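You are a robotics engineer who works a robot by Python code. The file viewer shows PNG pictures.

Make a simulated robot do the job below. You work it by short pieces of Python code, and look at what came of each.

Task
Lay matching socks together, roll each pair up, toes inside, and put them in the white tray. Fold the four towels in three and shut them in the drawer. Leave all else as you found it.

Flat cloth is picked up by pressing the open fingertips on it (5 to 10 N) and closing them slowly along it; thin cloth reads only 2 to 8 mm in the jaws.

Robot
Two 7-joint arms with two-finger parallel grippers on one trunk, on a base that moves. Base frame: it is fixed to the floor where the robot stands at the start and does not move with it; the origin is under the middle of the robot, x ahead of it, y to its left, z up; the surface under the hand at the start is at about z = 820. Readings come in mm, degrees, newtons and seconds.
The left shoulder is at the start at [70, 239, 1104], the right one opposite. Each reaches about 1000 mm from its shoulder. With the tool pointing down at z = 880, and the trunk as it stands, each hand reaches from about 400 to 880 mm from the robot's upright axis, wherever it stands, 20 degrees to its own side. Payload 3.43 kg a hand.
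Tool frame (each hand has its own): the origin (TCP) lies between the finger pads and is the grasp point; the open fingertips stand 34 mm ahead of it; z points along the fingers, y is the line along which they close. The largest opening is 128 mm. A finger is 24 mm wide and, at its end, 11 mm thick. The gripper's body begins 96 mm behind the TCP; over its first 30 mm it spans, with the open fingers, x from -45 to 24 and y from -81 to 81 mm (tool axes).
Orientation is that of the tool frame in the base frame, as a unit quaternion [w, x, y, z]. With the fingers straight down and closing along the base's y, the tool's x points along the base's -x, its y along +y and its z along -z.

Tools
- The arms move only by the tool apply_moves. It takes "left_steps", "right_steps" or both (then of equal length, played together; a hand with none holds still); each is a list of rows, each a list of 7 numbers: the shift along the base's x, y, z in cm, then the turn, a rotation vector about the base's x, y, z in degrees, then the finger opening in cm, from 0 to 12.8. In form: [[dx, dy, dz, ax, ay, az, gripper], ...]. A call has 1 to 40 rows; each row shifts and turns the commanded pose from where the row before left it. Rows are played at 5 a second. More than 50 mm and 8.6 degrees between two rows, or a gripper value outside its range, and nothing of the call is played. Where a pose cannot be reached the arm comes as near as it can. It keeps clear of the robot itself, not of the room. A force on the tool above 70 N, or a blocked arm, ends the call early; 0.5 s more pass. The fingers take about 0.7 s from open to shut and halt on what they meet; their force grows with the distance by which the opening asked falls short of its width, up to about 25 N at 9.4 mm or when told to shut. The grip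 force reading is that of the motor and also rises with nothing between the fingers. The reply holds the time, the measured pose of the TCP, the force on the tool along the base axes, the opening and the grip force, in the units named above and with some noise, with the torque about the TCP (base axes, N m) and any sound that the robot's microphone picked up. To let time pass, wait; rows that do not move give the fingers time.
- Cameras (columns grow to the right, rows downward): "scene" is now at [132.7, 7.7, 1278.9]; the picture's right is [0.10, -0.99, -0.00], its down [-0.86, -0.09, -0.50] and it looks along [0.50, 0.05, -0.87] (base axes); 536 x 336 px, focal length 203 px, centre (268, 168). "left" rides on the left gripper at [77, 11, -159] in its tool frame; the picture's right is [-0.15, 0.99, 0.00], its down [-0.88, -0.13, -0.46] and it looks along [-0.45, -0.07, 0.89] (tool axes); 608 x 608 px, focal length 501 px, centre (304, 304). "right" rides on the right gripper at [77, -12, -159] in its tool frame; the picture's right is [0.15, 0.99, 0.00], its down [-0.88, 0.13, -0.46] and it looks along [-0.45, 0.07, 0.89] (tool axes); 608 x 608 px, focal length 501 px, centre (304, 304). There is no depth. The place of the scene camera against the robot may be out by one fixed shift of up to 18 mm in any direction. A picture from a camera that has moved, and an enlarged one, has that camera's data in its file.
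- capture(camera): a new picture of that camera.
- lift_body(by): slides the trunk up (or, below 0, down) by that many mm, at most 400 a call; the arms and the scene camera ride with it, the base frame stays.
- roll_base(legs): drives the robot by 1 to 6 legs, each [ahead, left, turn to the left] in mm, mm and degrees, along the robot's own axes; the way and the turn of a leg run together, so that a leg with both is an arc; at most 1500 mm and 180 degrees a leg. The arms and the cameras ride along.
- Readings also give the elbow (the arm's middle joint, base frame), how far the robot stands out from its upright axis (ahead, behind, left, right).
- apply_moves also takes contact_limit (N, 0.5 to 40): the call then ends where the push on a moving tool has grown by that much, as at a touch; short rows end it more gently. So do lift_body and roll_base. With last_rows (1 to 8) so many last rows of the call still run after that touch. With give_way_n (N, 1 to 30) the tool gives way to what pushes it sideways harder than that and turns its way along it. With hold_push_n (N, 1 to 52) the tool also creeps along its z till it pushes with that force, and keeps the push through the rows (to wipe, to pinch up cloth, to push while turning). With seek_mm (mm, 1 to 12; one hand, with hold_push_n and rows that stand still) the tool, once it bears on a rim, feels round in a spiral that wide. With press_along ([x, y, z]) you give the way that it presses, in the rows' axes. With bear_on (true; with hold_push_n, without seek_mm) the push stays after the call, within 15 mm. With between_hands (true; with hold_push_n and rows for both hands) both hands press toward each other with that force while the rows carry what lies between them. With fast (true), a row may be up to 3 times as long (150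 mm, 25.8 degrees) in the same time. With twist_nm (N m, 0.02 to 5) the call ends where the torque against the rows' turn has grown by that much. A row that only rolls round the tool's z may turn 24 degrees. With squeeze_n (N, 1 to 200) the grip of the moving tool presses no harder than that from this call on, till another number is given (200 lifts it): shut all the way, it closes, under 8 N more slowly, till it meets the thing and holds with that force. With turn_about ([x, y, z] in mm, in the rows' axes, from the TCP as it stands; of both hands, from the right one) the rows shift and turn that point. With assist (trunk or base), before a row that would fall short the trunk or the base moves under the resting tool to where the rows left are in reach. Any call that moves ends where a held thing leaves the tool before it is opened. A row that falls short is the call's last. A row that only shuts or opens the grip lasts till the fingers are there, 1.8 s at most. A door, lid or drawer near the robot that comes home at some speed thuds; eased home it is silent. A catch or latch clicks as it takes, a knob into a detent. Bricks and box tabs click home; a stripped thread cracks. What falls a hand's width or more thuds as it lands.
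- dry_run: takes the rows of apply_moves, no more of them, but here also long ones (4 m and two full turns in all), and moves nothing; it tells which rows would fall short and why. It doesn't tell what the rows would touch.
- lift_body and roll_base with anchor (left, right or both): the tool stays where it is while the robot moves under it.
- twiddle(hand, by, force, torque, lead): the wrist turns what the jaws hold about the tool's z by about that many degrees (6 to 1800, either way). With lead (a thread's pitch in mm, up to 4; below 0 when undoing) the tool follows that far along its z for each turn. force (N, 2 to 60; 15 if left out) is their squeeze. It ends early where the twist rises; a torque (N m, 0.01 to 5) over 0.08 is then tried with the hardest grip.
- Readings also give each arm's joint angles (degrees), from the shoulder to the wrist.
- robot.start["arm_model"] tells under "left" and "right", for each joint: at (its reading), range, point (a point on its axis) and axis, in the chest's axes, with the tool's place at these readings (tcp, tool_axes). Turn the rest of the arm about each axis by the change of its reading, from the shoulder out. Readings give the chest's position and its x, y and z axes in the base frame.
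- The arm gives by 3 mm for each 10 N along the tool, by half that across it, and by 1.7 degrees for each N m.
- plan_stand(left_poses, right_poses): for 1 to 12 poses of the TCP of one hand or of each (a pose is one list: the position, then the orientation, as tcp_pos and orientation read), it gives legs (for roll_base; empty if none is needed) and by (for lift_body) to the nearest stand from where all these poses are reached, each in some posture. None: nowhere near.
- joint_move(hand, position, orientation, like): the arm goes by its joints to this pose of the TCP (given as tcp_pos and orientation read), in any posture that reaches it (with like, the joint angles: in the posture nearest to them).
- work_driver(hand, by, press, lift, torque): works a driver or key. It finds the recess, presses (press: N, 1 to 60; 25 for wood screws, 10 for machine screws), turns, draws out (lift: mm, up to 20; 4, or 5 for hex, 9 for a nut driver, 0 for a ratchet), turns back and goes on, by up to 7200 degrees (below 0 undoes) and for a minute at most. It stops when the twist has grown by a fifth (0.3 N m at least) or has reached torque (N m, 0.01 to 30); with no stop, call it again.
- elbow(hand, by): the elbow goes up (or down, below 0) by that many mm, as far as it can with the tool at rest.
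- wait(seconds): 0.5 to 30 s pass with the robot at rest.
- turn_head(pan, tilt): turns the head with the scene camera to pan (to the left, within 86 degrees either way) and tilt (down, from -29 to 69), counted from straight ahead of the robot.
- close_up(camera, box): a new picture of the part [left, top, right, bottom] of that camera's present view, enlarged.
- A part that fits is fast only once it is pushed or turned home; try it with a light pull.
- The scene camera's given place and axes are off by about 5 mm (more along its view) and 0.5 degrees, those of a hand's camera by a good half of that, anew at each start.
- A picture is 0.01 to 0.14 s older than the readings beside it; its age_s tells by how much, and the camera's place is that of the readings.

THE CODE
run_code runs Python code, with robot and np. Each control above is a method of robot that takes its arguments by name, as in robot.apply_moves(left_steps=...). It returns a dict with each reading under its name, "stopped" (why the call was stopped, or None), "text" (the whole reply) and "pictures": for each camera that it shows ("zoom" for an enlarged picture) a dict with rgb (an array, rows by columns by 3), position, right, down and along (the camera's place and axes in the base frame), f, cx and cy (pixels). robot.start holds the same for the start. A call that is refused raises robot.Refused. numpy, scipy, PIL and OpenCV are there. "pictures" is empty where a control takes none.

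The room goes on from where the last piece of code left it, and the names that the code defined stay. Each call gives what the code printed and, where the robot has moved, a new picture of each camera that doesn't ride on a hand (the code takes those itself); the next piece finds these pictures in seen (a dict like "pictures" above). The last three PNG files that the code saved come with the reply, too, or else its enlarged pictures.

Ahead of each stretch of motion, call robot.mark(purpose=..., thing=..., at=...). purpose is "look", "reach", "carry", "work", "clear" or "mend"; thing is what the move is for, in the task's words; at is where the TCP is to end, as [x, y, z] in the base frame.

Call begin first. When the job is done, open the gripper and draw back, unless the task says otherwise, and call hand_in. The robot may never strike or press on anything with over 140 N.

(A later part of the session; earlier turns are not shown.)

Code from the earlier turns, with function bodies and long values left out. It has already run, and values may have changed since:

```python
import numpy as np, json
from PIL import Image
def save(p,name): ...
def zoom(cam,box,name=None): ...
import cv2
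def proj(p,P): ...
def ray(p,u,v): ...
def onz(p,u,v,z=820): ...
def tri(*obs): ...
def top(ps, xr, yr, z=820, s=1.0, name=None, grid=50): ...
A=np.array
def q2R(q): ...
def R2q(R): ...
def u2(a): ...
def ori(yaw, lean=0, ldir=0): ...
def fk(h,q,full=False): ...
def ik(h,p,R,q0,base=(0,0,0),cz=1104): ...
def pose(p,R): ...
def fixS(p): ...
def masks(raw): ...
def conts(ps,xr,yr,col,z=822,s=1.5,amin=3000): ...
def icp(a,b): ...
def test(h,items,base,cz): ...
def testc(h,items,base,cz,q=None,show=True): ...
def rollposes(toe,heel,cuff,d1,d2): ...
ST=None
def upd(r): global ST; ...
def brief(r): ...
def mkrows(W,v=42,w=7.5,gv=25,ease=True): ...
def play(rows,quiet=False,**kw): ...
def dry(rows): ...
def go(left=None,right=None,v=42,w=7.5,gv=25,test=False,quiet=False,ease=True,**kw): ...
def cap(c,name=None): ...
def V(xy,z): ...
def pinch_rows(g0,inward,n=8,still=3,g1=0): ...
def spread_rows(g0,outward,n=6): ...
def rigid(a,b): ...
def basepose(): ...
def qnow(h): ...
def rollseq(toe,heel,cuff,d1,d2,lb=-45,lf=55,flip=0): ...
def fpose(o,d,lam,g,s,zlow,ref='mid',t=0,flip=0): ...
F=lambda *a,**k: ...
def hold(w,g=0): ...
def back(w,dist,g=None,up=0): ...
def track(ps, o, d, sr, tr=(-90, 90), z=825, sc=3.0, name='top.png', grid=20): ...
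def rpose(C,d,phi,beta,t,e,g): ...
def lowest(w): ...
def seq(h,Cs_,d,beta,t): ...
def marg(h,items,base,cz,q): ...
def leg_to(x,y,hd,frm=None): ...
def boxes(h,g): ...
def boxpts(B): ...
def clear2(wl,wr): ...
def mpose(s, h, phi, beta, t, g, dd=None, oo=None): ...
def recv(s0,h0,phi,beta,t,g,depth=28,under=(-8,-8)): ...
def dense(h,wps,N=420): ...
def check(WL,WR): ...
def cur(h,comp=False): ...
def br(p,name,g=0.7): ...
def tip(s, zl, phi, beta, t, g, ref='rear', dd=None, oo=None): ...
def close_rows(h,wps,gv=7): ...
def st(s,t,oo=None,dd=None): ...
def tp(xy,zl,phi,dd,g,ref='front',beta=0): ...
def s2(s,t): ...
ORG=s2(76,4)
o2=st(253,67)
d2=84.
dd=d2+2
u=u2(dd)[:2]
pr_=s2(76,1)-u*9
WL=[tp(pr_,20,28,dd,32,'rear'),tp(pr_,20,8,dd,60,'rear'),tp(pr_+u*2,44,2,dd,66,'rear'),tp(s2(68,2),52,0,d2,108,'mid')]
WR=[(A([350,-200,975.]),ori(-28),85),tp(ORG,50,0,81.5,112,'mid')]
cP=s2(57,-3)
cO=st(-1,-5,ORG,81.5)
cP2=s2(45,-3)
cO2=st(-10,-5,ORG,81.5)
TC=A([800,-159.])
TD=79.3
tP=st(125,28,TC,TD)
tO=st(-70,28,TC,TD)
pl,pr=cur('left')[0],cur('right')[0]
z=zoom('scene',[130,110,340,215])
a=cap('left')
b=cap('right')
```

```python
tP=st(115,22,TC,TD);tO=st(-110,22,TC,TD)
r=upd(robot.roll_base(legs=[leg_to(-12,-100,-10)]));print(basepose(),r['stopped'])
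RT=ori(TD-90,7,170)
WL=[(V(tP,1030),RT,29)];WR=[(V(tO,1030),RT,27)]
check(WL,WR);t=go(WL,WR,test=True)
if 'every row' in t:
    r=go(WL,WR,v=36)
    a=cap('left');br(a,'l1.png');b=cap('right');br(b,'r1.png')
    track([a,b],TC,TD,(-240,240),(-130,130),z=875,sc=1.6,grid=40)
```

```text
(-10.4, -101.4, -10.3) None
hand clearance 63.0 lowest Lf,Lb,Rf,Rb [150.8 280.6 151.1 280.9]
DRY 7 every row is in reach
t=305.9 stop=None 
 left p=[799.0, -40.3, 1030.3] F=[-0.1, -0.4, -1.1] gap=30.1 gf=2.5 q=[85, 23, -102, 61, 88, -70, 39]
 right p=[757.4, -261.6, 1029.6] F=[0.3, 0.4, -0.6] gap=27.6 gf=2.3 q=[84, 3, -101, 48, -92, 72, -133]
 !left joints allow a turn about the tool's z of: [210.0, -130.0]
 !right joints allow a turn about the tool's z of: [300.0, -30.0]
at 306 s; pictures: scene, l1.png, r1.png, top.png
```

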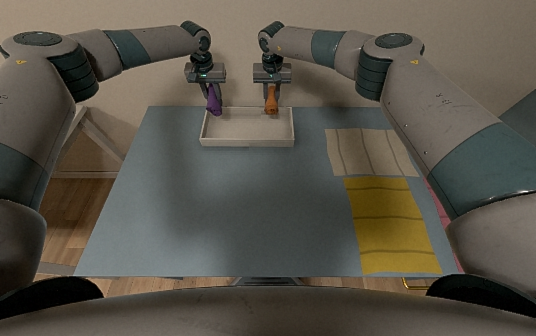

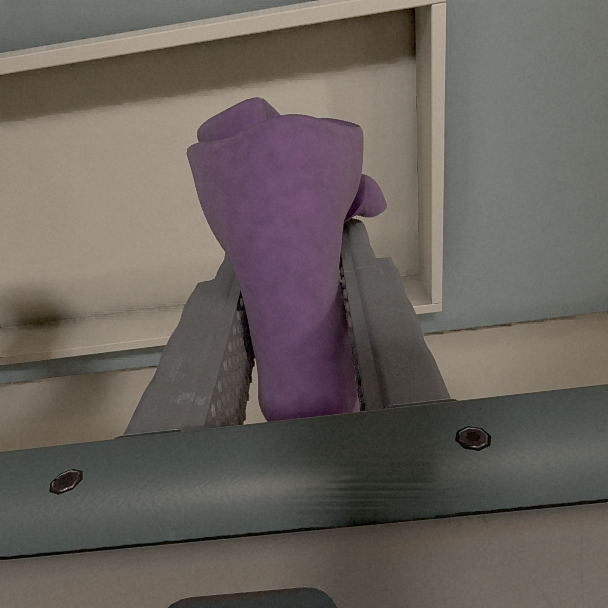

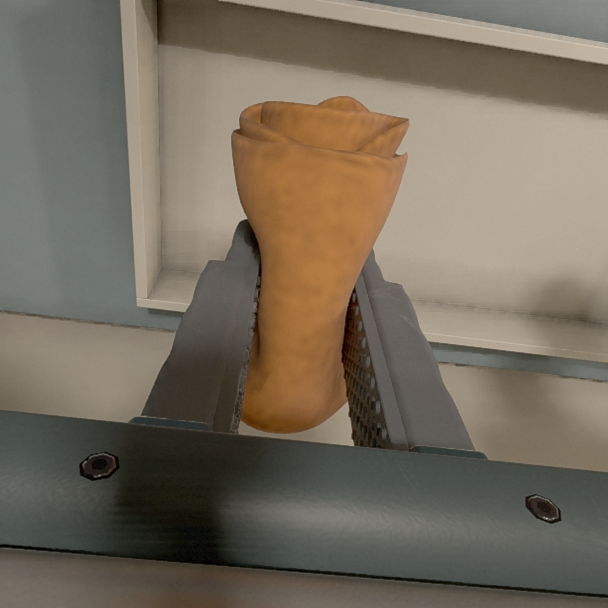

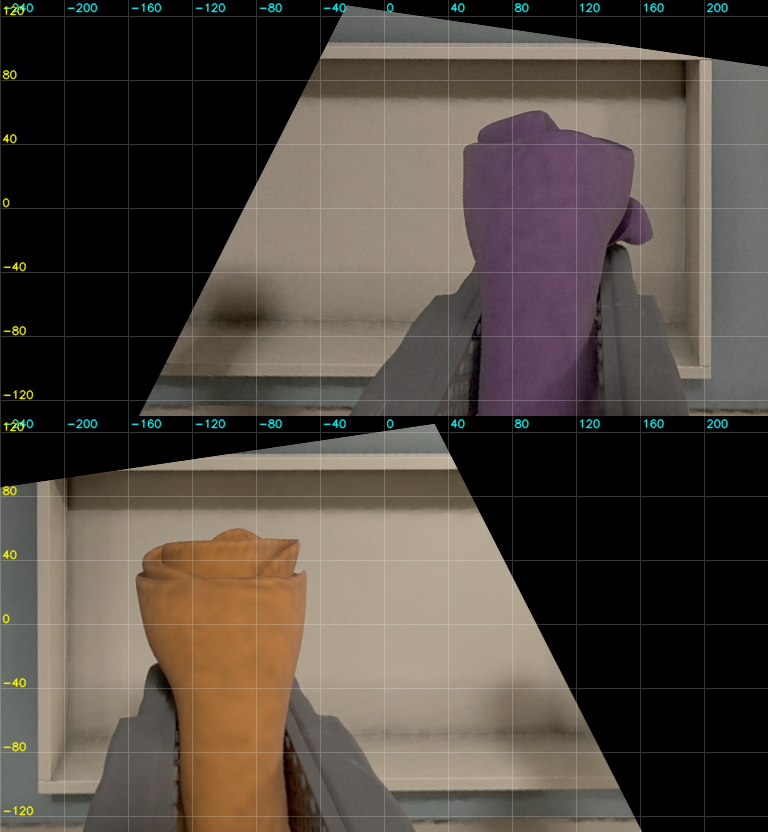

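```python
r=upd(robot.lift_body(by=-135));brief(r)
pl,pr=cur('left')[0],cur('right')[0]
r=go([(V(pl,868),None,29)],[(V(pr,868),None,27)],v=10,contact_limit=4)
a=zoom('left',[130,60,510,440]);br(a,'l1.png',.6);b=zoom('right',[100,60,480,440]);br(b,'r1.png',.7)
```

```text
t=309.3 stop=None 
 left p=[799.1, -40.1, 895.6] F=[-0.6, 0.1, -0.6] gap=30.1 gf=2.2 q=[86, 23, -102, 61, 88, -70, 39]
 right p=[757.4, -262.2, 895.9] F=[0.4, 1.1, -0.1] gap=27.6 gf=2.5 q=[84, 3, -102, 48, -92, 72, -133]
t=311.1 stop=None 
 left p=[799.4, -40.5, 868.0] F=[-0.6, -0.3, 0.6] gap=30.4 gf=2.5 q=[83, 22, -102, 59, 87, -68, 38]
 right p=[757.7, -262.6, 867.0] F=[1.0, 0.7, 0.6] gap=27.6 gf=2.5 q=[82, 2, -102, 46, -92, 70, -134]
 !left joints allow a turn about the tool's z of: [210.0, -130.0]
 !right joints allow a turn about the tool's z of: [310.0, -30.0]
at 311 s; pictures: scene, l1.png, r1.png
```

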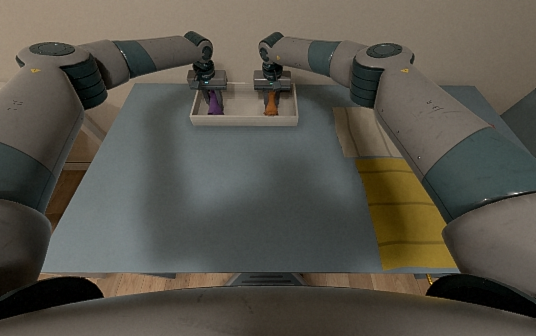

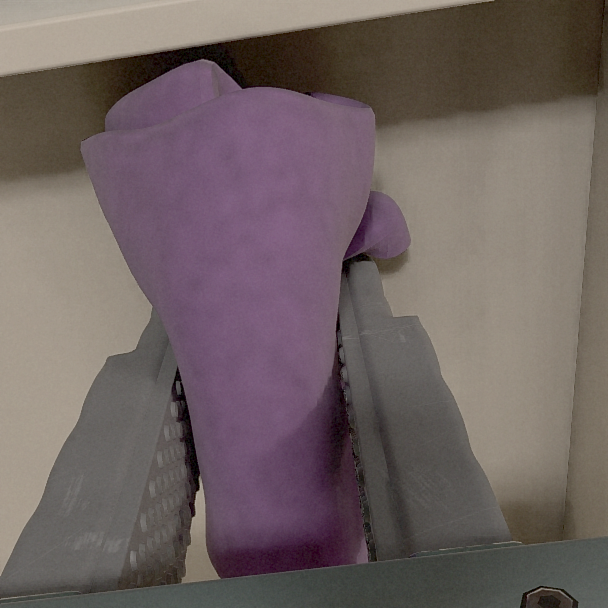

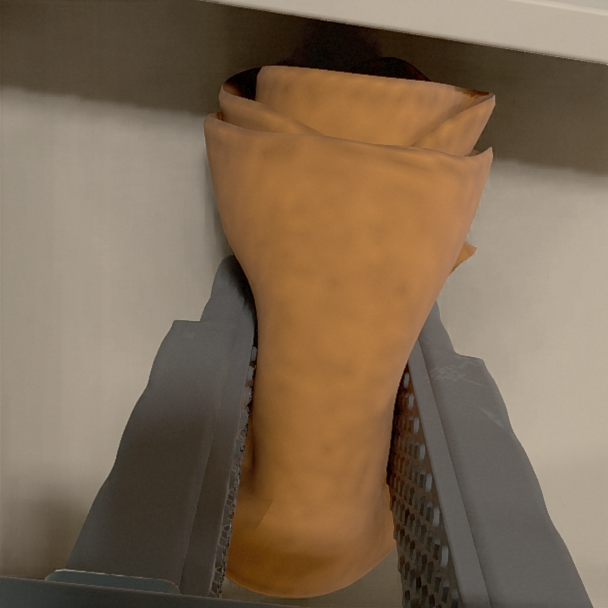

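```python
pl,pr=cur('left')[0],cur('right')[0]
robot.mark(purpose='clear',thing='rolled socks',at=V(pl,990).round().tolist())
r=go([(V(pl,866),None,78)],[(V(pr,865.5),None,78)],gv=9,ease=False)
a=zoom('left',[100,40,540,480]);br(a,'l1.png',.6);b=zoom('right',[80,40,520,480]);br(b,'r1.png',.7);z=zoom('scene',[185,70,305,135]);br(z,'z.png')
```

```text
t=323.7 stop=None 
 left p=[799.3, -40.2, 865.4] F=[-0.3, -0.3, -0.4] gap=77.7 gf=0.1 q=[83, 22, -102, 59, 87, -68, 38]
 right p=[757.6, -261.8, 866.1] F=[1.0, 1.0, -0.2] gap=78.0 gf=0.2 q=[82, 2, -102, 46, -93, 70, -134]
 !left joints allow a turn about the tool's z of: [210.0, -130.0]
 !right joints allow a turn about the tool's z of: [310.0, -30.0]
at 324 s; pictures: scene, l1.png, r1.png, z.png
```

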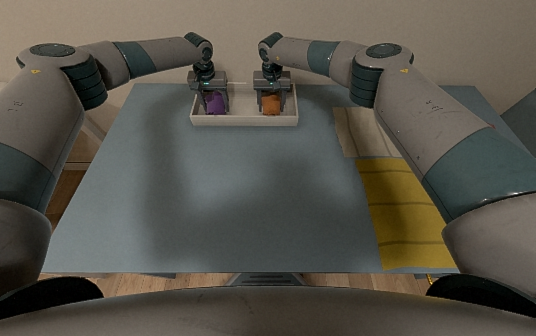

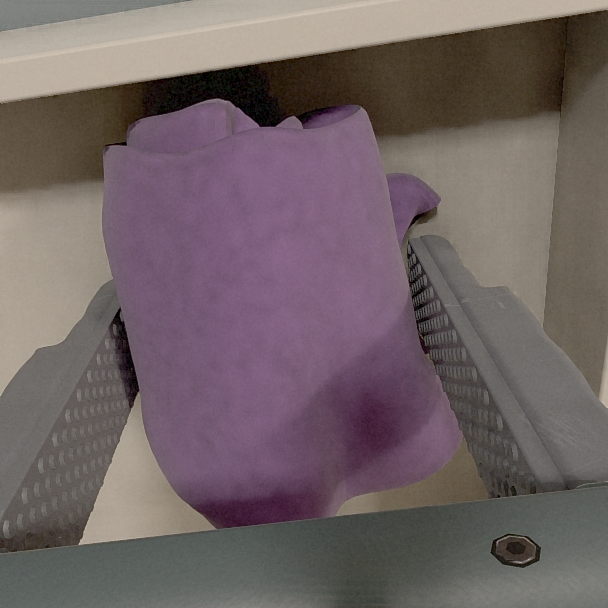

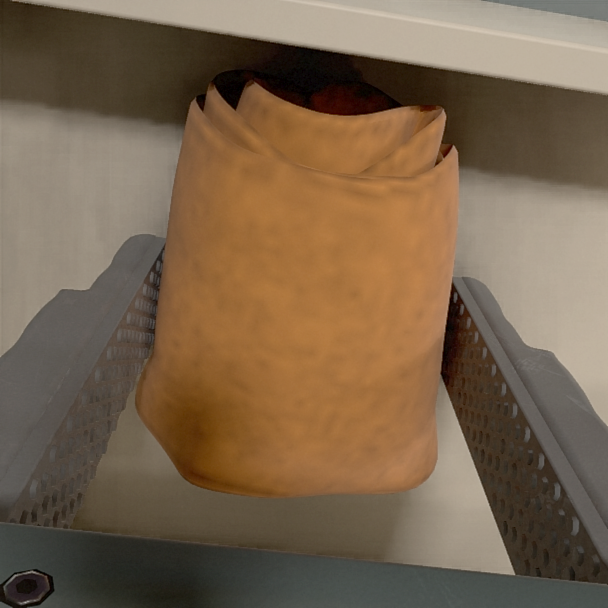

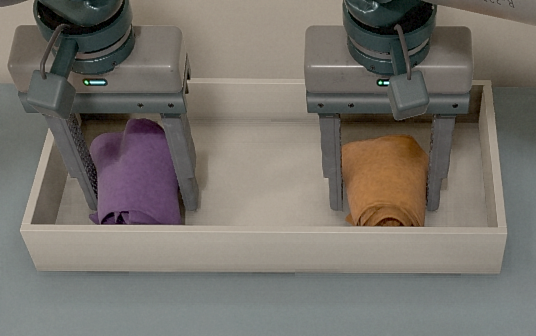

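```python
pl,pr=cur('left')[0],cur('right')[0]
WL=[(V(pl,868),None,94),(V(pl+[-8,1,0],935),None,96),(V(pl+[-70,10,0],1010),ori(-10),96)]
WR=[(V(pr,868),None,94),(V(pr+[-8,1,0],935),None,96),(V(pr+[-70,0,0],1010),ori(-10),96)]
check(WL,WR)
r=go(WL,WR,v=24,gv=9)
a=zoom('left',[120,220,480,460]);br(a,'l1.png',.6);b=zoom('right',[120,220,480,460]);br(b,'r1.png',.7);z=zoom('scene',[185,70,305,135]);br(z,'z.png')
```

```text
hand clearance 63.2 lowest Lf,Lb,Rf,Rb [  9.3 136.7  10.  137.4]
t=326.6 stop=None 
 left p=[729.5, -30.2, 1010.7] F=[0.0, -0.1, -0.3] gap=94.5 gf=0.0 q=[96, 29, -101, 77, 97, -84, 47]
 right p=[687.3, -261.6, 1010.2] F=[1.0, 1.0, -0.6] gap=94.8 gf=0.0 q=[94, 11, -98, 68, -84, 85, -124]
 !left joints allow a turn about the tool's z of: [210.0, -120.0]
 !right joints allow a turn about the tool's z of: [300.0, -40.0]
at 327 s; pictures: scene, l1.png, r1.png, z.png
```

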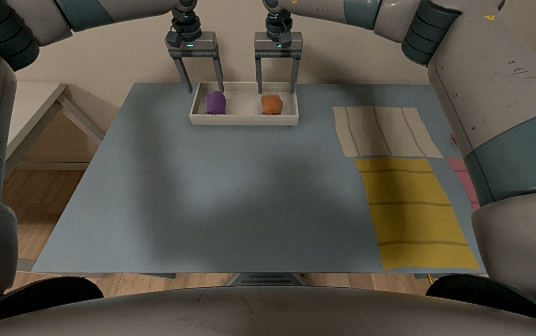

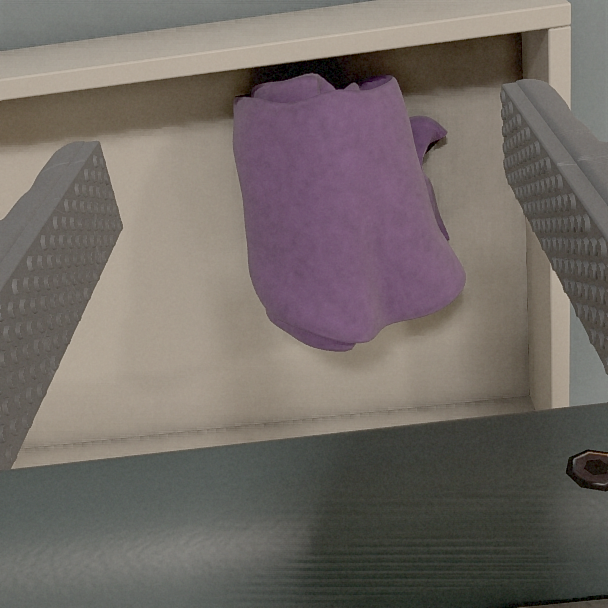

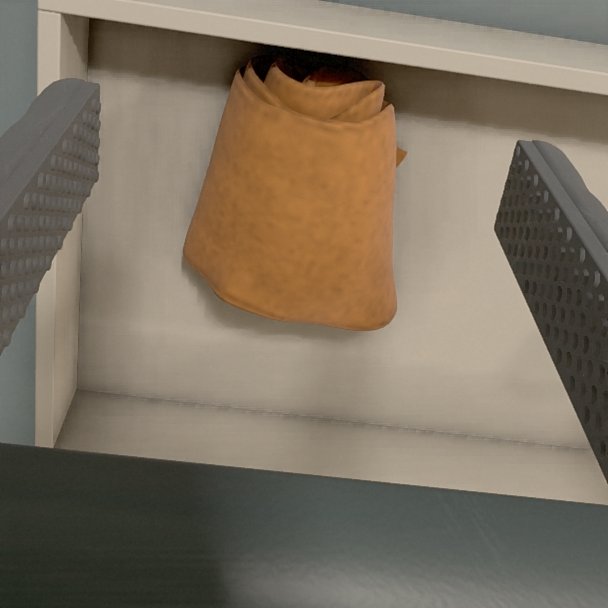

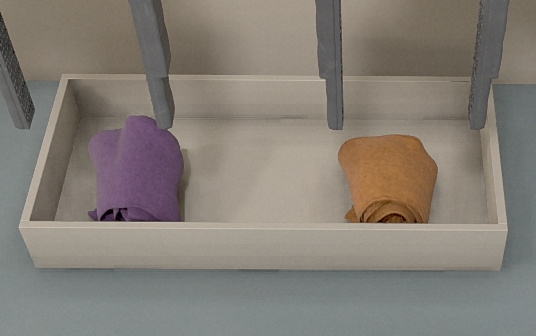

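```python
TO_=A([195.,0.]);TH=-10.
def W(u,v): return TO_+u*u2(TH)[:2]+v*u2(TH+90)[:2]
def UV(p): q=A(p,float)[:2]-TO_; return A([q@u2(TH)[:2],q@u2(TH+90)[:2]])
robot.mark(purpose='reach',thing='yellow towel',at=V(W(20,-690),858).round().tolist())
r=upd(robot.roll_base(legs=[leg_to(*W(-370,-600),-10)]));print(basepose(),r['stopped'])
r=upd(robot.lift_body(by=70));brief(r);print(r['chest position'],UV(r['right_elbow']))
S4=cap('scene');H4={c:cap(c) for c in ('left','right')}
def tview(ps,ur,vr,z=822,s=1.0,name='top.png',grid=50,g=0.8):
    if isinstance(ps,dict): ps=[ps]
    H=int((ur[1]-ur[0])*s);Wd=int((vr[1]-vr[0])*s)
    U=ur[1]-(np.arange(H)+.5)/s;Vv=vr[1]-(np.arange(Wd)+.5)/s
    UU,VV=np.meshgrid(U,Vv,indexing='ij');P=V(TO_,z)+UU[...,None]*u2(TH)+VV[...,None]*u2(TH+90)
    out=np.zeros((H,Wd,3),np.uint8)
    for p in ps:
        uv=proj(p,P).astype(np.float32)-0.5
        ok=((P-p['position'])@p['along']>0)&(uv[...,0]>=0)&(uv[...,1]>=0)&(uv[...,0]<=p['rgb'].shape[1]-1)&(uv[...,1]<=p['rgb'].shape[0]-1)
        out[ok]=cv2.remap(p['rgb'],uv[...,0],uv[...,1],cv2.INTER_LINEAR)[ok]
    raw=out.copy();out=(255*(out/255.)**g).astype(np.uint8);ov=out.copy()
    us=range(int(np.ceil(ur[0]/grid))*grid,int(ur[1])+1,grid);vs=range(int(np.ceil(vr[0]/grid))*grid,int(vr[1])+1,grid)
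    for x in us: cv2.line(ov,(0,int((ur[1]-x)*s)),(Wd,int((ur[1]-x)*s)),(255,255,255),1)
    for y in vs: cv2.line(ov,(int((vr[1]-y)*s),0),(int((vr[1]-y)*s),H),(255,255,255),1)
    out=cv2.addWeighted(ov,.22,out,.78,0)
    for x in us: cv2.putText(out,str(x),(2,int((ur[1]-x)*s)-2),0,.36,(255,255,0),1,cv2.LINE_AA)
    for y in vs: cv2.putText(out,str(y),(int((vr[1]-y)*s)+2,11),0,.36,(0,255,255),1,cv2.LINE_AA)
    if name: Image.fromarray(out).save(name)
    return raw
def szoom(ur,vr,z=822,nx=2,ny=2):
    s_=fixS(cap('scene'));out=[]
    for i in range(nx):
        for j in range(ny):
            u0,u1=np.interp([i,i+1],[0,nx],ur);v0,v1=np.interp([j,j+1],[0,ny],vr)
            px=proj(s_,[V(W(a,b_),z) for a in(u0,u1) for b_ in(v0,v1)])
            bx=[max(0,int(px[:,0].min())-2),max(0,int(px[:,1].min())-2),min(536,int(px[:,0].max())+3),min(336,int(px[:,1].max())+3)]
            if bx[2]-bx[0]>8 and bx[3]-bx[1]>8: out.append(fixS(zoom('scene',bx)))
    return out
Z4=szoom((-80,700),(-1150,-350),nx=3,ny=3)
raw=tview(Z4,(-80,700),(-1150,-350),s=1.25)
```

```text
(-273.3, -523.9, -9.9) None
t=331.6 stop=None 
 left p=[466.9, -446.3, 1080.1] F=[-0.2, 0.1, -0.6] gap=94.5 gf=0.1 q=[96, 29, -101, 77, 97, -84, 47]
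 right p=[427.4, -678.2, 1079.4] F=[0.9, 0.9, -0.3] gap=94.8 gf=0.1 q=[94, 11, -98, 68, -84, 85, -124]
[-266.8, -522.9, 1318.8] [ 125.05972685 -887.77084021]
at 332 s; pictures: scene, top.png
```

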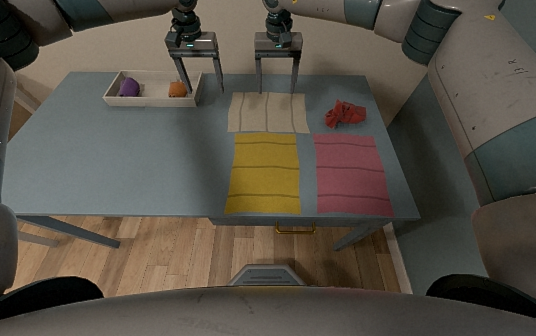

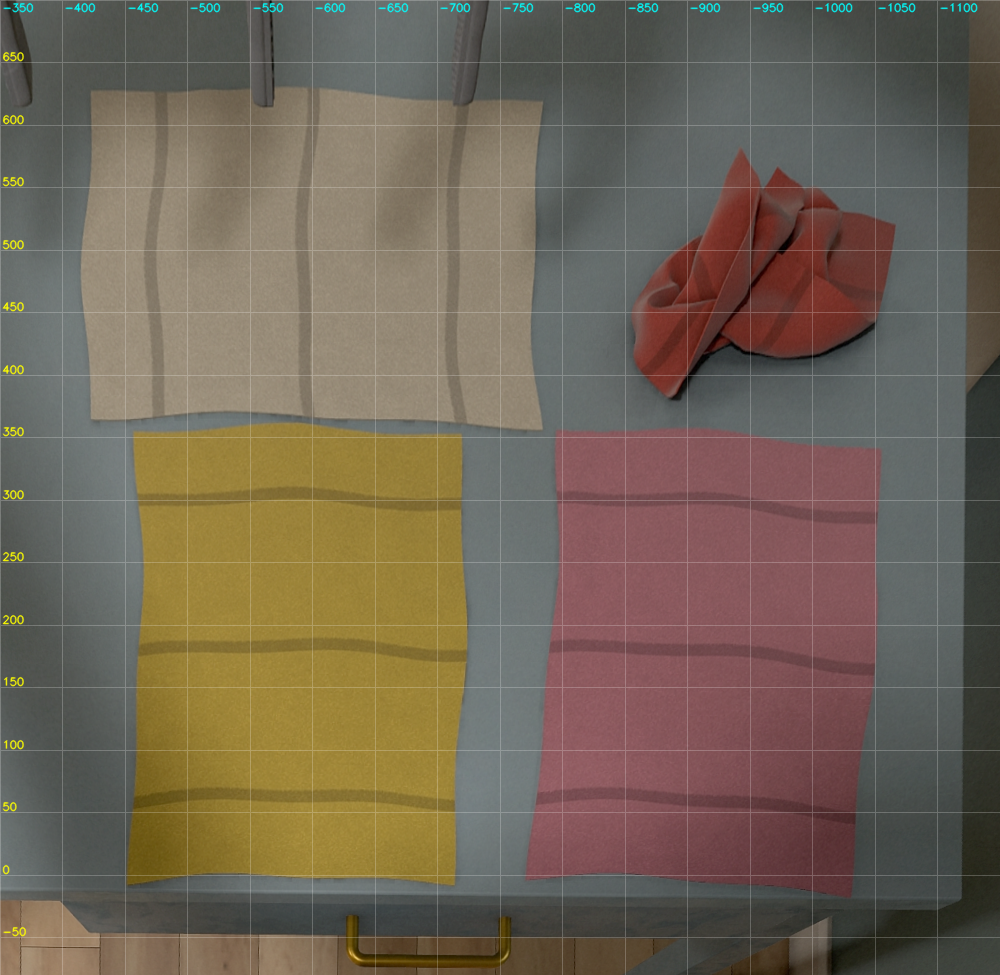

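```python
raw=tview([H4['left'],H4['right']],(150,700),(-1000,-300),s=1.3)
z=zoom('scene',[315,92,379,134]);br(z,'z.png',.7)
zd=zoom('scene',[200,195,400,260]);br(zd,'z1.png',.6)
```

```text
at 332 s; pictures: top.png, z.png, z1.png
```

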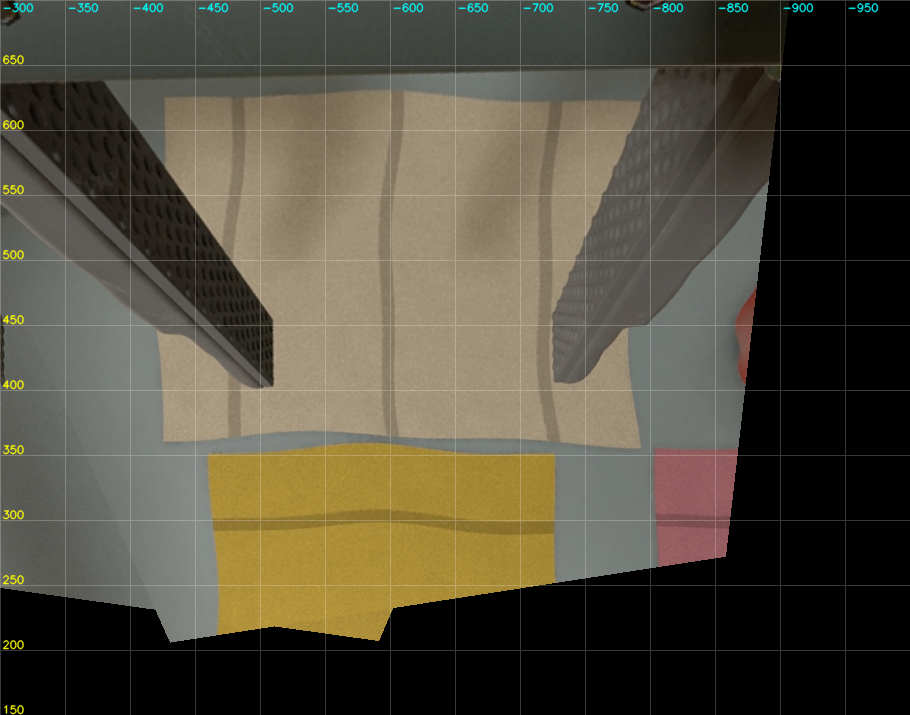

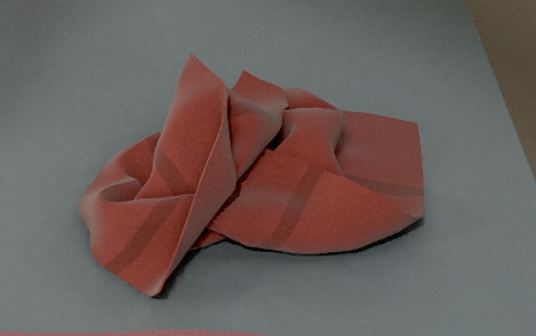

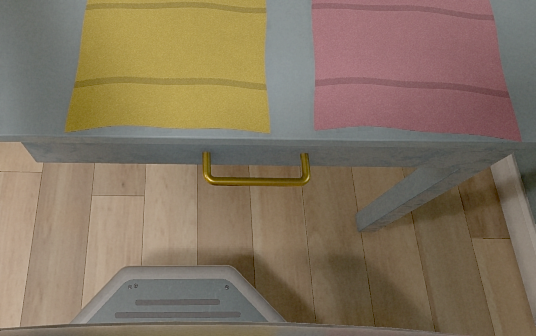

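```python
SOFF=A([-12.,-8.,7.])
def wp(u,v,zl,phi,dd,g,ref='front',beta=0): return tp(W(u,v),zl,phi,dd,g,ref,beta)
DF=-10.
WL=[(V(W(130,-480),985),ori(-60),60),wp(24,-470,32,-4,DF,36)]
WR=[(V(W(130,-705),985),ori(-60),60),wp(24,-704,32,-4,DF,36)]
check(WL,WR);t=go(WL,WR,test=True)
if 'every row' in t:
    r=go(WL,WR,v=40,w=8);print(UV(r['right_elbow']))
    a=cap('left');b=cap('right')
    tview([a],(-60,100),(-560,-400),s=3,grid=10,name='a.png');tview([b],(-60,100),(-790,-630),s=3,grid=10,name='b.png')
    Image.fromarray(np.hstack([np.array(Image.open('a.png')),np.array(Image.open('b.png'))])).save('top.png')
```

```text
hand clearance 36.7 lowest Lf,Lb,Rf,Rb [ 32.  157.9  32.  157.9]
DRY 14 every row is in reach
t=335.5 stop=None 
 left p=[117.1, -464.1, 889.9] F=[-0.2, -0.1, 0.0] gap=35.0 gf=0.1 q=[81, 30, -120, 135, 55, -74, 24]
 right p=[76.0, -694.3, 889.4] F=[0.8, 0.9, 0.1] gap=35.0 gf=0.1 q=[72, 31, -109, 134, -125, 84, 19]
 !left joints allow a turn about the tool's z of: [210.0, -180.0]
 !right joints allow a turn about the tool's z of: [180.0, -220.0]
[   61.26112272 -1026.96400854]
at 335 s; pictures: scene, a.png, b.png, top.png
```

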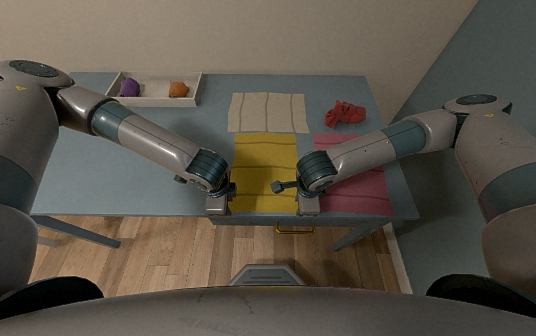

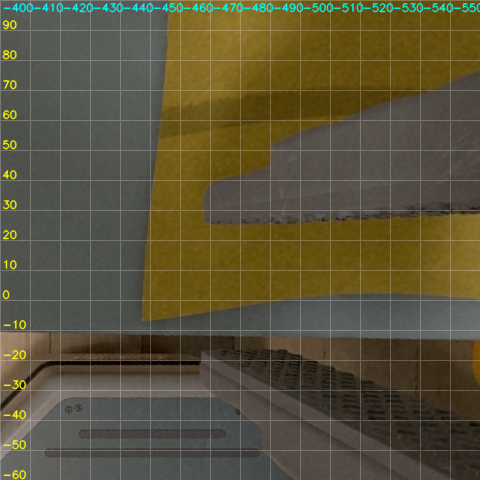

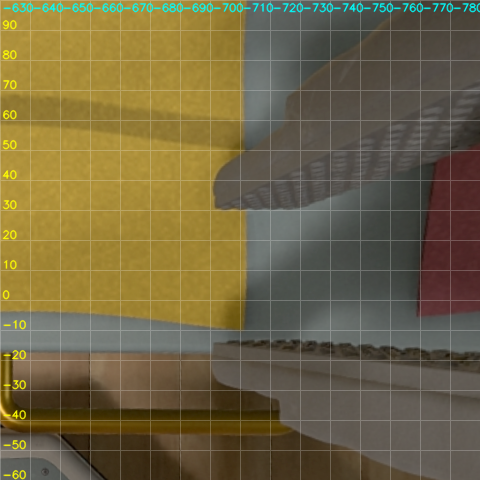

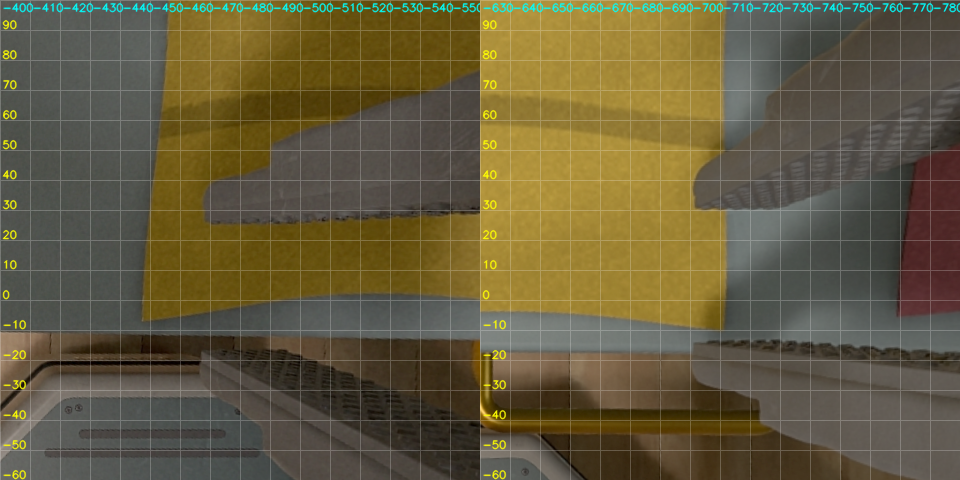

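```python
def pinch2(specs,g0,n=6,push=6,still=3):
    rows={h:pinch_rows(g0,inw,n=n,still=still)+[[0]*7] for h,inw in specs.items()}
    return play(rows,hold_push_n=push)
r=go([wp(33,-464,2.5,0,DF,33)],[wp(29,-696,2.5,0,DF,33)],v=18,quiet=True)
r=pinch2({'left':u2(DF),'right':u2(DF)},33)
a=zoom('left',[150,100,450,400]);br(a,'l1.png',.7);b=zoom('right',[150,100,450,400]);br(b,'r1.png',.7)
```

```text
t=339.2 stop=None 
 left p=[142.4, -462.9, 855.7] F=[-2.4, -0.7, 6.2] gap=0.0 gf=14.4 q=[80, 30, -121, 126, 60, -68, 14]
 right p=[99.7, -689.1, 855.8] F=[-1.6, 2.3, 6.6] gap=2.1 gf=24.9 q=[70, 30, -108, 125, -120, 78, 11]
 !left joints allow a turn about the tool's z of: [200.0, -190.0]
 !right joints allow a turn about the tool's z of: [190.0, -200.0]
at 339 s; pictures: scene, l1.png, r1.png
```

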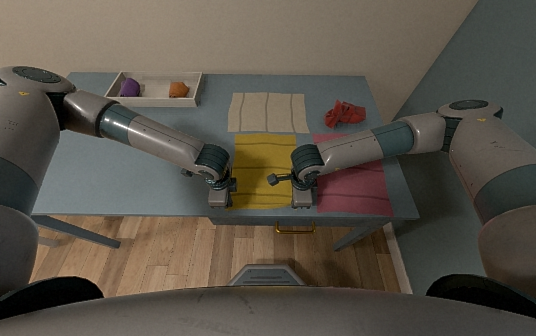

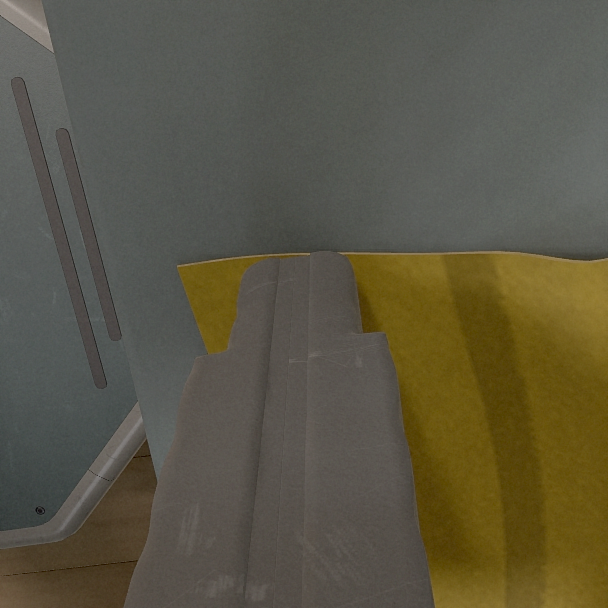

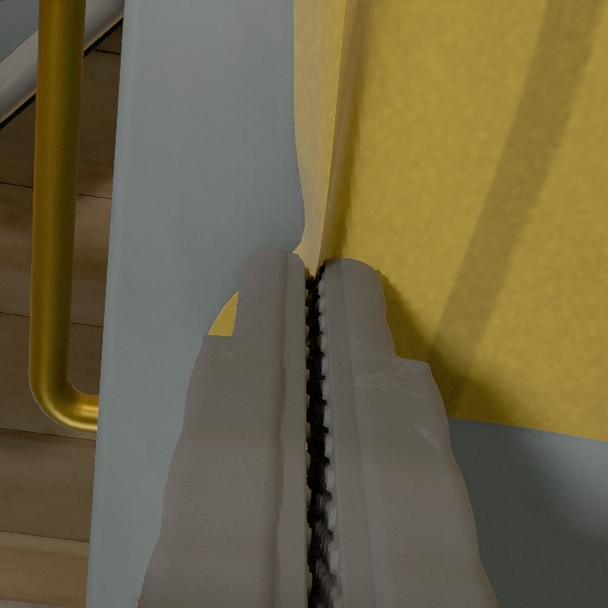

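```python
robot.mark(purpose='mend',thing='yellow towel',at=wp(31,-466,0,0,DF,0,'mid')[0].round().tolist())
r=go([wp(31,-465,6,0,DF,8,'mid'),wp(31,-466,6,0,DF,38,'mid'),wp(31,-466,2,0,DF,38,'mid')],None,v=10,gv=18,quiet=True)
a=zoom('left',[150,100,450,400]);br(a,'l0.png',.7)
r=pinch2({'left':A([0,0,0.])},38,n=7,push=8,still=4)
a=zoom('left',[150,100,450,400]);br(a,'l1.png',.7)
```

```text
t=343.4 stop=None 
 left p=[145.3, -464.3, 855.8] F=[0.1, 0.5, 9.2] gap=8.8 gf=20.7 q=[80, 30, -120, 126, 60, -68, 14]
 right p=[100.0, -689.2, 855.8] F=[-1.4, 2.4, 7.0] gap=2.1 gf=24.8 q=[70, 30, -108, 125, -121, 78, 11]
 !left joints allow a turn about the tool's z of: [200.0, -190.0]
at 343 s; pictures: scene, l0.png, l1.png
```

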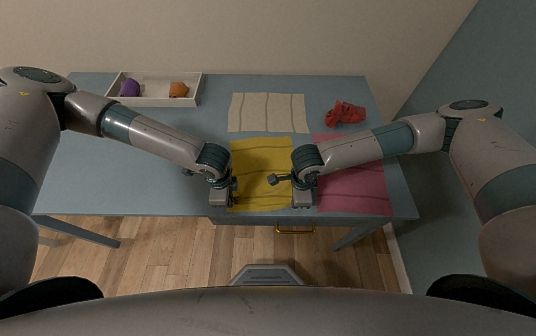

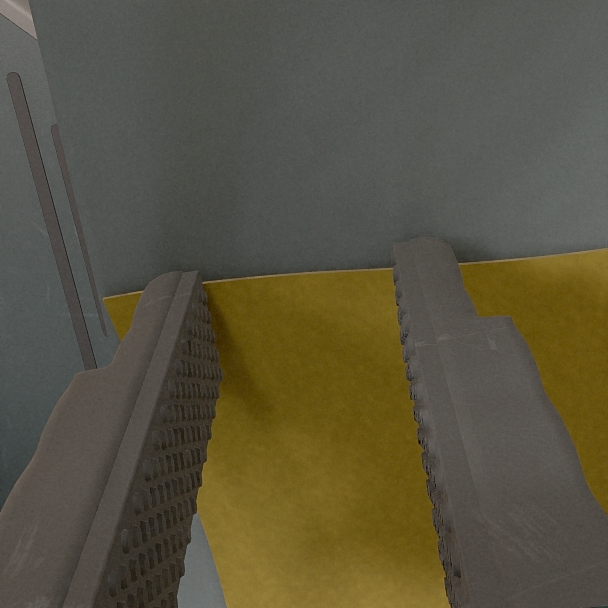

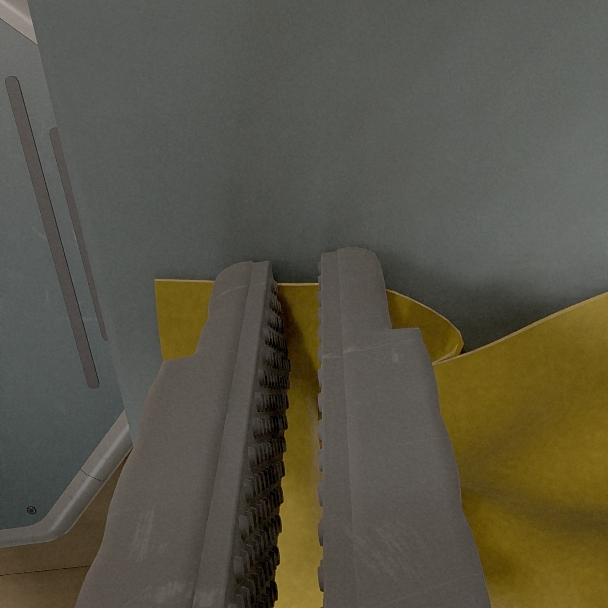

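```python
def tilt(h):
    R=q2R(ST[h+'_orientation']);z=R.apply([0,0,1]);y=R.apply([0,1,0])
    return 'y-axis',y.round(3),'y elev deg',round(float(np.degrees(np.arcsin(y[2]))),2),'torque',ST[h+'_wrist_torque'],'F',ST[h+'_ft_force']
print(tilt('left'));print(tilt('right'))
a=cap('left');br(a,'l0.png',.7);z=zoom('scene',[205,150,325,225]);br(z,'z.png',.8)
b=zoom('right',[150,0,450,300]);br(b,'r1.png',.7)
```

```text
('y-axis', array([ 0.985, -0.173,  0.003]), 'y elev deg', 0.15, 'torque', [0.03, 0.03, 0.02], 'F', [0.1, 0.5, 9.2])
('y-axis', array([ 0.984, -0.178, -0.008]), 'y elev deg', -0.48, 'torque', [-0.27, -0.02, -0.02], 'F', [-1.4, 2.4, 7.0])
at 343 s; pictures: l0.png, z.png, r1.png
```

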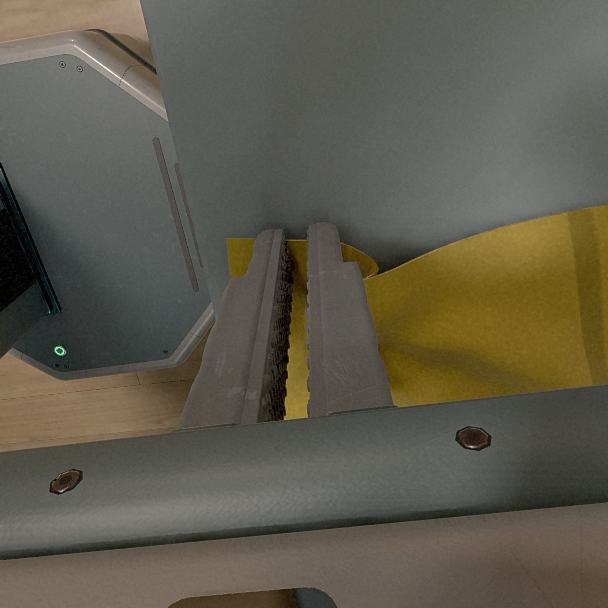

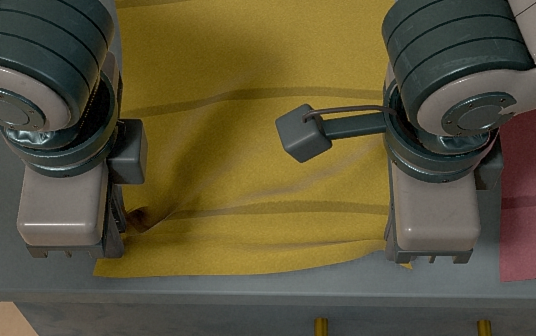

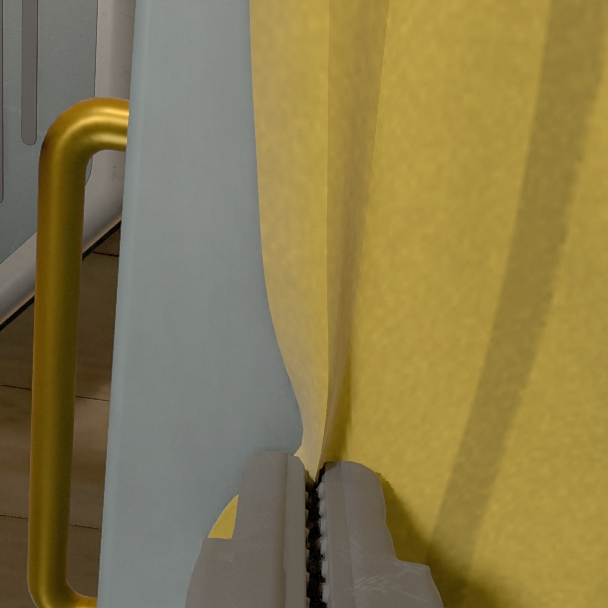

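```python
r=play({'left':[[0,0,0,0,0,0,g_] for g_ in (1.6,2.4,3.2,4.0,4.0)]},hold_push_n=5,quiet=True)
r=go([wp(32,-468,14,0,DF,44,'mid'),wp(30,-470,22,0,DF,54,'mid')],None,v=12,gv=18)
a=cap('left');br(a,'l0.png',.7)
tview([a],(-40,140),(-580,-400),s=3,grid=10,name='top.png')
```

```text
t=351.2 stop=None 
 left p=[142.5, -467.5, 876.5] F=[0.1, -0.2, 0.3] gap=53.5 gf=0.1 q=[82, 30, -119, 128, 62, -70, 14]
 right p=[100.0, -689.2, 855.8] F=[-1.6, 2.6, 7.2] gap=2.1 gf=24.5 q=[70, 30, -108, 125, -121, 78, 11]
 !left joints allow a turn about the tool's z of: [200.0, -190.0]
at 351 s; pictures: scene, l0.png, top.png
```

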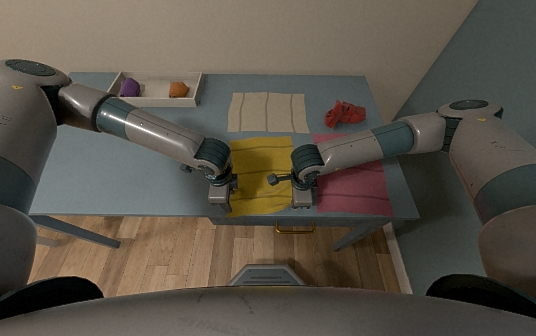

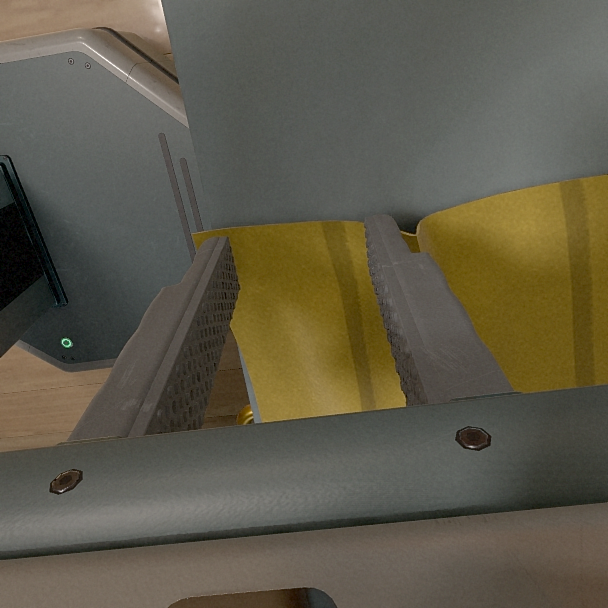

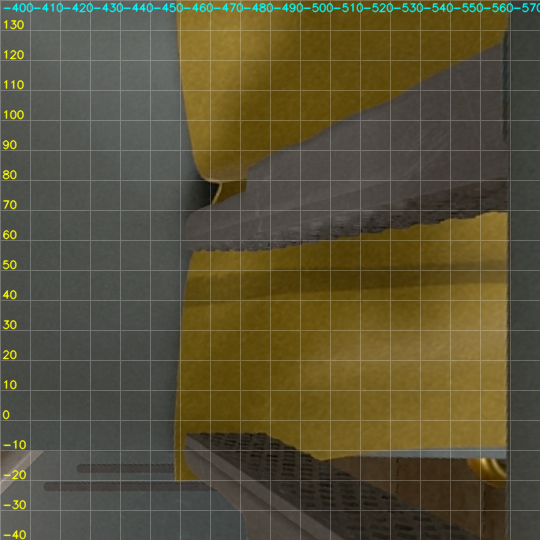

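```python
T0=A(ST['left_wrist_torque']);F0=A(ST['left_ft_force'])
r=go([wp(19,-476,2,0.5,DF,44,'mid')],None,v=14,quiet=True)
r=play({'left':[[0,0,0,0,0,0,4.4]]*5},hold_push_n=8)
def share(h,T0,F0):
    R=q2R(ST[h+'_orientation']);dF=A(ST[h+'_ft_force'])-F0;dT=A(ST[h+'_wrist_torque'])-T0
    f=R.inv().apply(dF);t=R.inv().apply(dT)
    # contact at (x,y,34mm): tx = y*fz - 0.034*fy ; ty = 0.034*fx - x*fz
    return 'load centre y,x (mm)',round((t[0]+0.034*f[1])/f[2]*1000,1),round((0.034*f[0]-t[1])/f[2]*1000,1),f.round(1)
print(share('left',T0,F0),tilt('left'))
a=zoom('left',[150,100,450,400]);br(a,'l0.png',.7)
```

```text
t=353.6 stop=None 
 left p=[131.3, -472.0, 855.8] F=[-0.3, 1.0, 8.2] gap=43.4 gf=0.1 q=[79, 29, -120, 127, 59, -69, 16]
 right p=[100.0, -689.2, 855.8] F=[-1.3, 2.3, 7.7] gap=2.1 gf=25.1 q=[70, 30, -108, 125, -120, 78, 11]
 !left joints allow a turn about the tool's z of: [200.0, -190.0]
('load centre y,x (mm)', np.float64(14.0), np.float64(-9.2), array([ 1.1, -0.7, -7.9])) ('y-axis', array([ 0.985, -0.173, -0.008]), 'y elev deg', -0.47, 'torque', [0.0, -0.07, 0.04], 'F', [-0.3, 1.0, 8.2])
at 354 s; pictures: scene, l0.png
```

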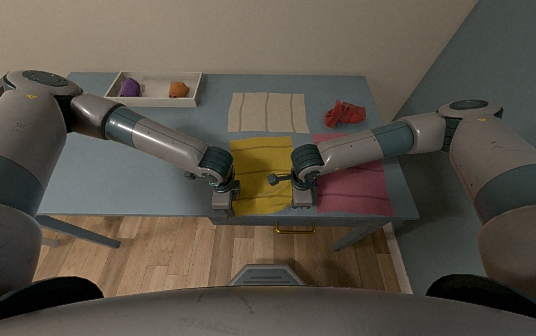

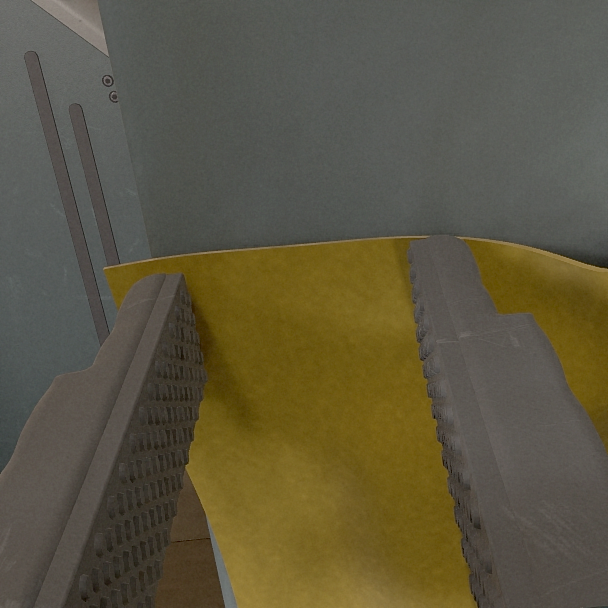

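```python
r=pinch2({'left':u2(DF)*0.4},44,n=8,push=7,still=0)
a=zoom('left',[150,100,450,400]);br(a,'l1.png',.7);z=zoom('scene',[205,150,325,225]);br(z,'z.png',.8)
```

```text
t=357.6 stop=None 
 left p=[137.3, -474.3, 855.8] F=[-1.5, 0.7, 7.2] gap=2.4 gf=25.7 q=[79, 29, -119, 126, 61, -69, 14]
 right p=[100.0, -689.2, 855.8] F=[-1.2, 2.3, 7.2] gap=2.1 gf=25.1 q=[70, 30, -108, 125, -121, 78, 11]
 !left joints allow a turn about the tool's z of: [200.0, -190.0]
at 358 s; pictures: scene, l1.png, z.png
```

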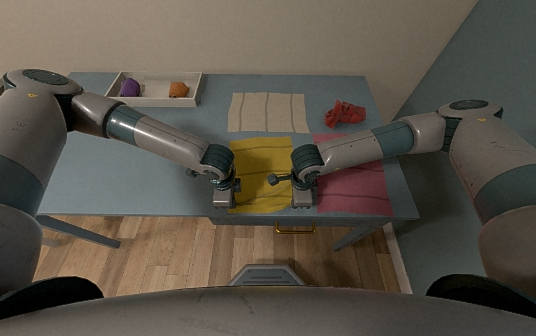

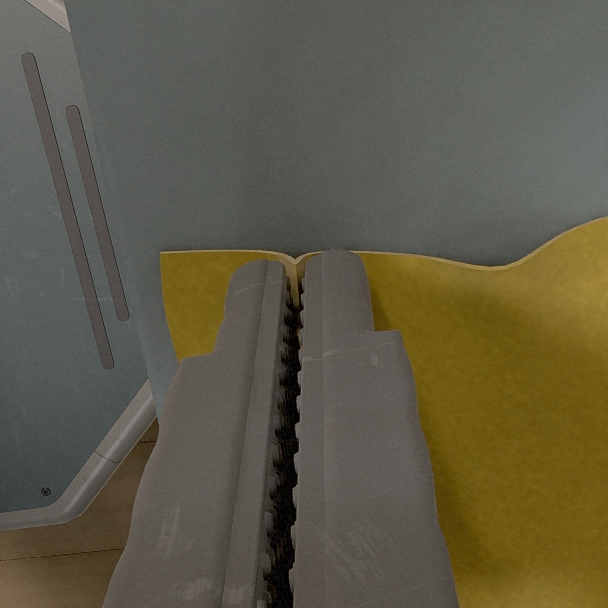

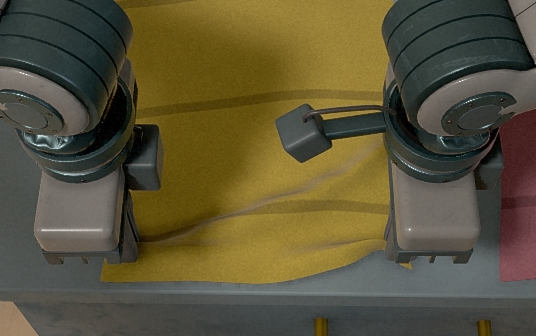

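```python
Z=szoom((-40,420),(-780,-400),nx=2,ny=2)
raw=tview(Z,(-40,420),(-800,-380),s=1.8,grid=20)
print(UV(cur('left')[0]),UV(cur('right')[0]))
```

```text
[  25.501165   -477.11296418] [  26.10097942 -695.22376008]
at 358 s; pictures: top.png
```

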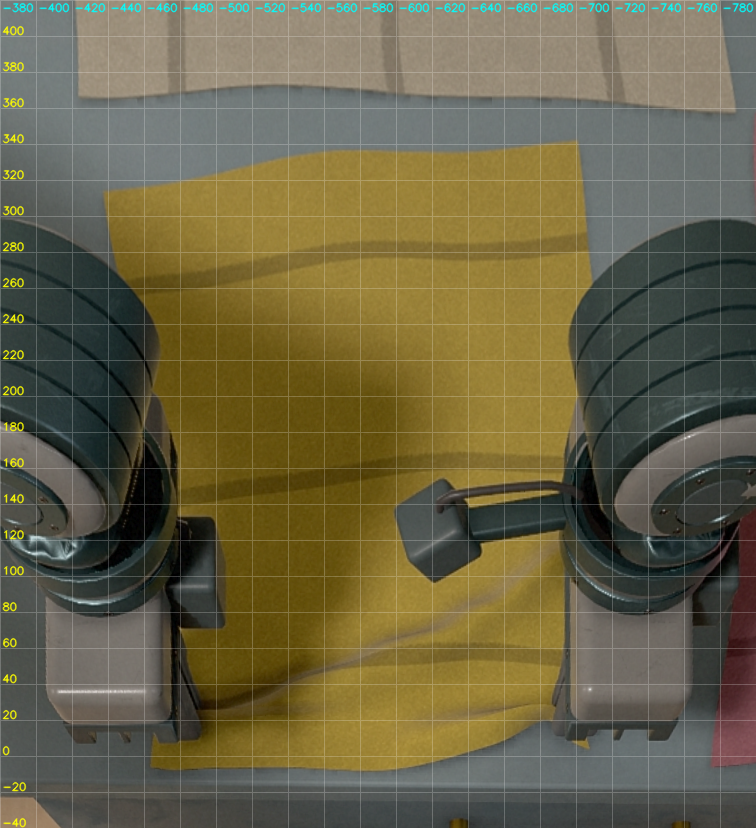

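```python
def arc(p0,p1,hgt,dd0,dd1,phi1=35,zl1=6,g=2):
    p0=A(p0,float);p1=A(p1,float);out=[]
    for f,hh,ph in ((0.12,0.42,0.1),(0.5,1.0,0.45),(0.85,0.6,0.85),(1.0,0,1.0)):
        q=p0+(p1-p0)*f
        out.append(hold(wp(q[0],q[1],max(hgt*hh,zl1),phi1*ph,dd0+(dd1-dd0)*f,g)))
    return out
eL=A([126.3,-478.8]);eR=A([175.2,-703.4])
WL=arc((26,-477),eL,52,DF,DF+6);WR=arc((27,-695),eR,70,DF,DF+6)
robot.mark(purpose='work',thing='yellow towel',at=WR[-1][0].round().tolist())
check(WL,WR);t=go(WL,WR,test=True,v=20,w=6)
if 'every row' in t:
    r=go(WL,WR,v=20,w=6)
    a=cap('left');br(a,'l0.png',.7);b=cap('right');br(b,'r0.png',.7)
    Z=szoom((-40,420),(-780,-400),nx=2,ny=2);raw=tview(Z,(-20,400),(-800,-380),s=1.8,grid=20)
```

```text
hand clearance 55.0 lowest Lf,Lb,Rf,Rb [-2.  71.8 -2.  71.8]
DRY 13 every row is in reach
t=360.7 stop=None 
 left p=[256.0, -495.1, 861.2] F=[0.0, -2.6, 0.7] gap=2.4 gf=25.2 q=[76, 22, -109, 77, 113, -81, -35]
 right p=[264.3, -724.1, 860.4] F=[-0.1, 4.8, 0.9] gap=2.1 gf=25.0 q=[72, 14, -100, 61, -76, 95, -49]
 !left joints allow a turn about the tool's z of: [140.0, -220.0]
 !right joints allow a turn about the tool's z of: [230.0, -120.0]
at 361 s; pictures: scene, l0.png, r0.png, top.png
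```

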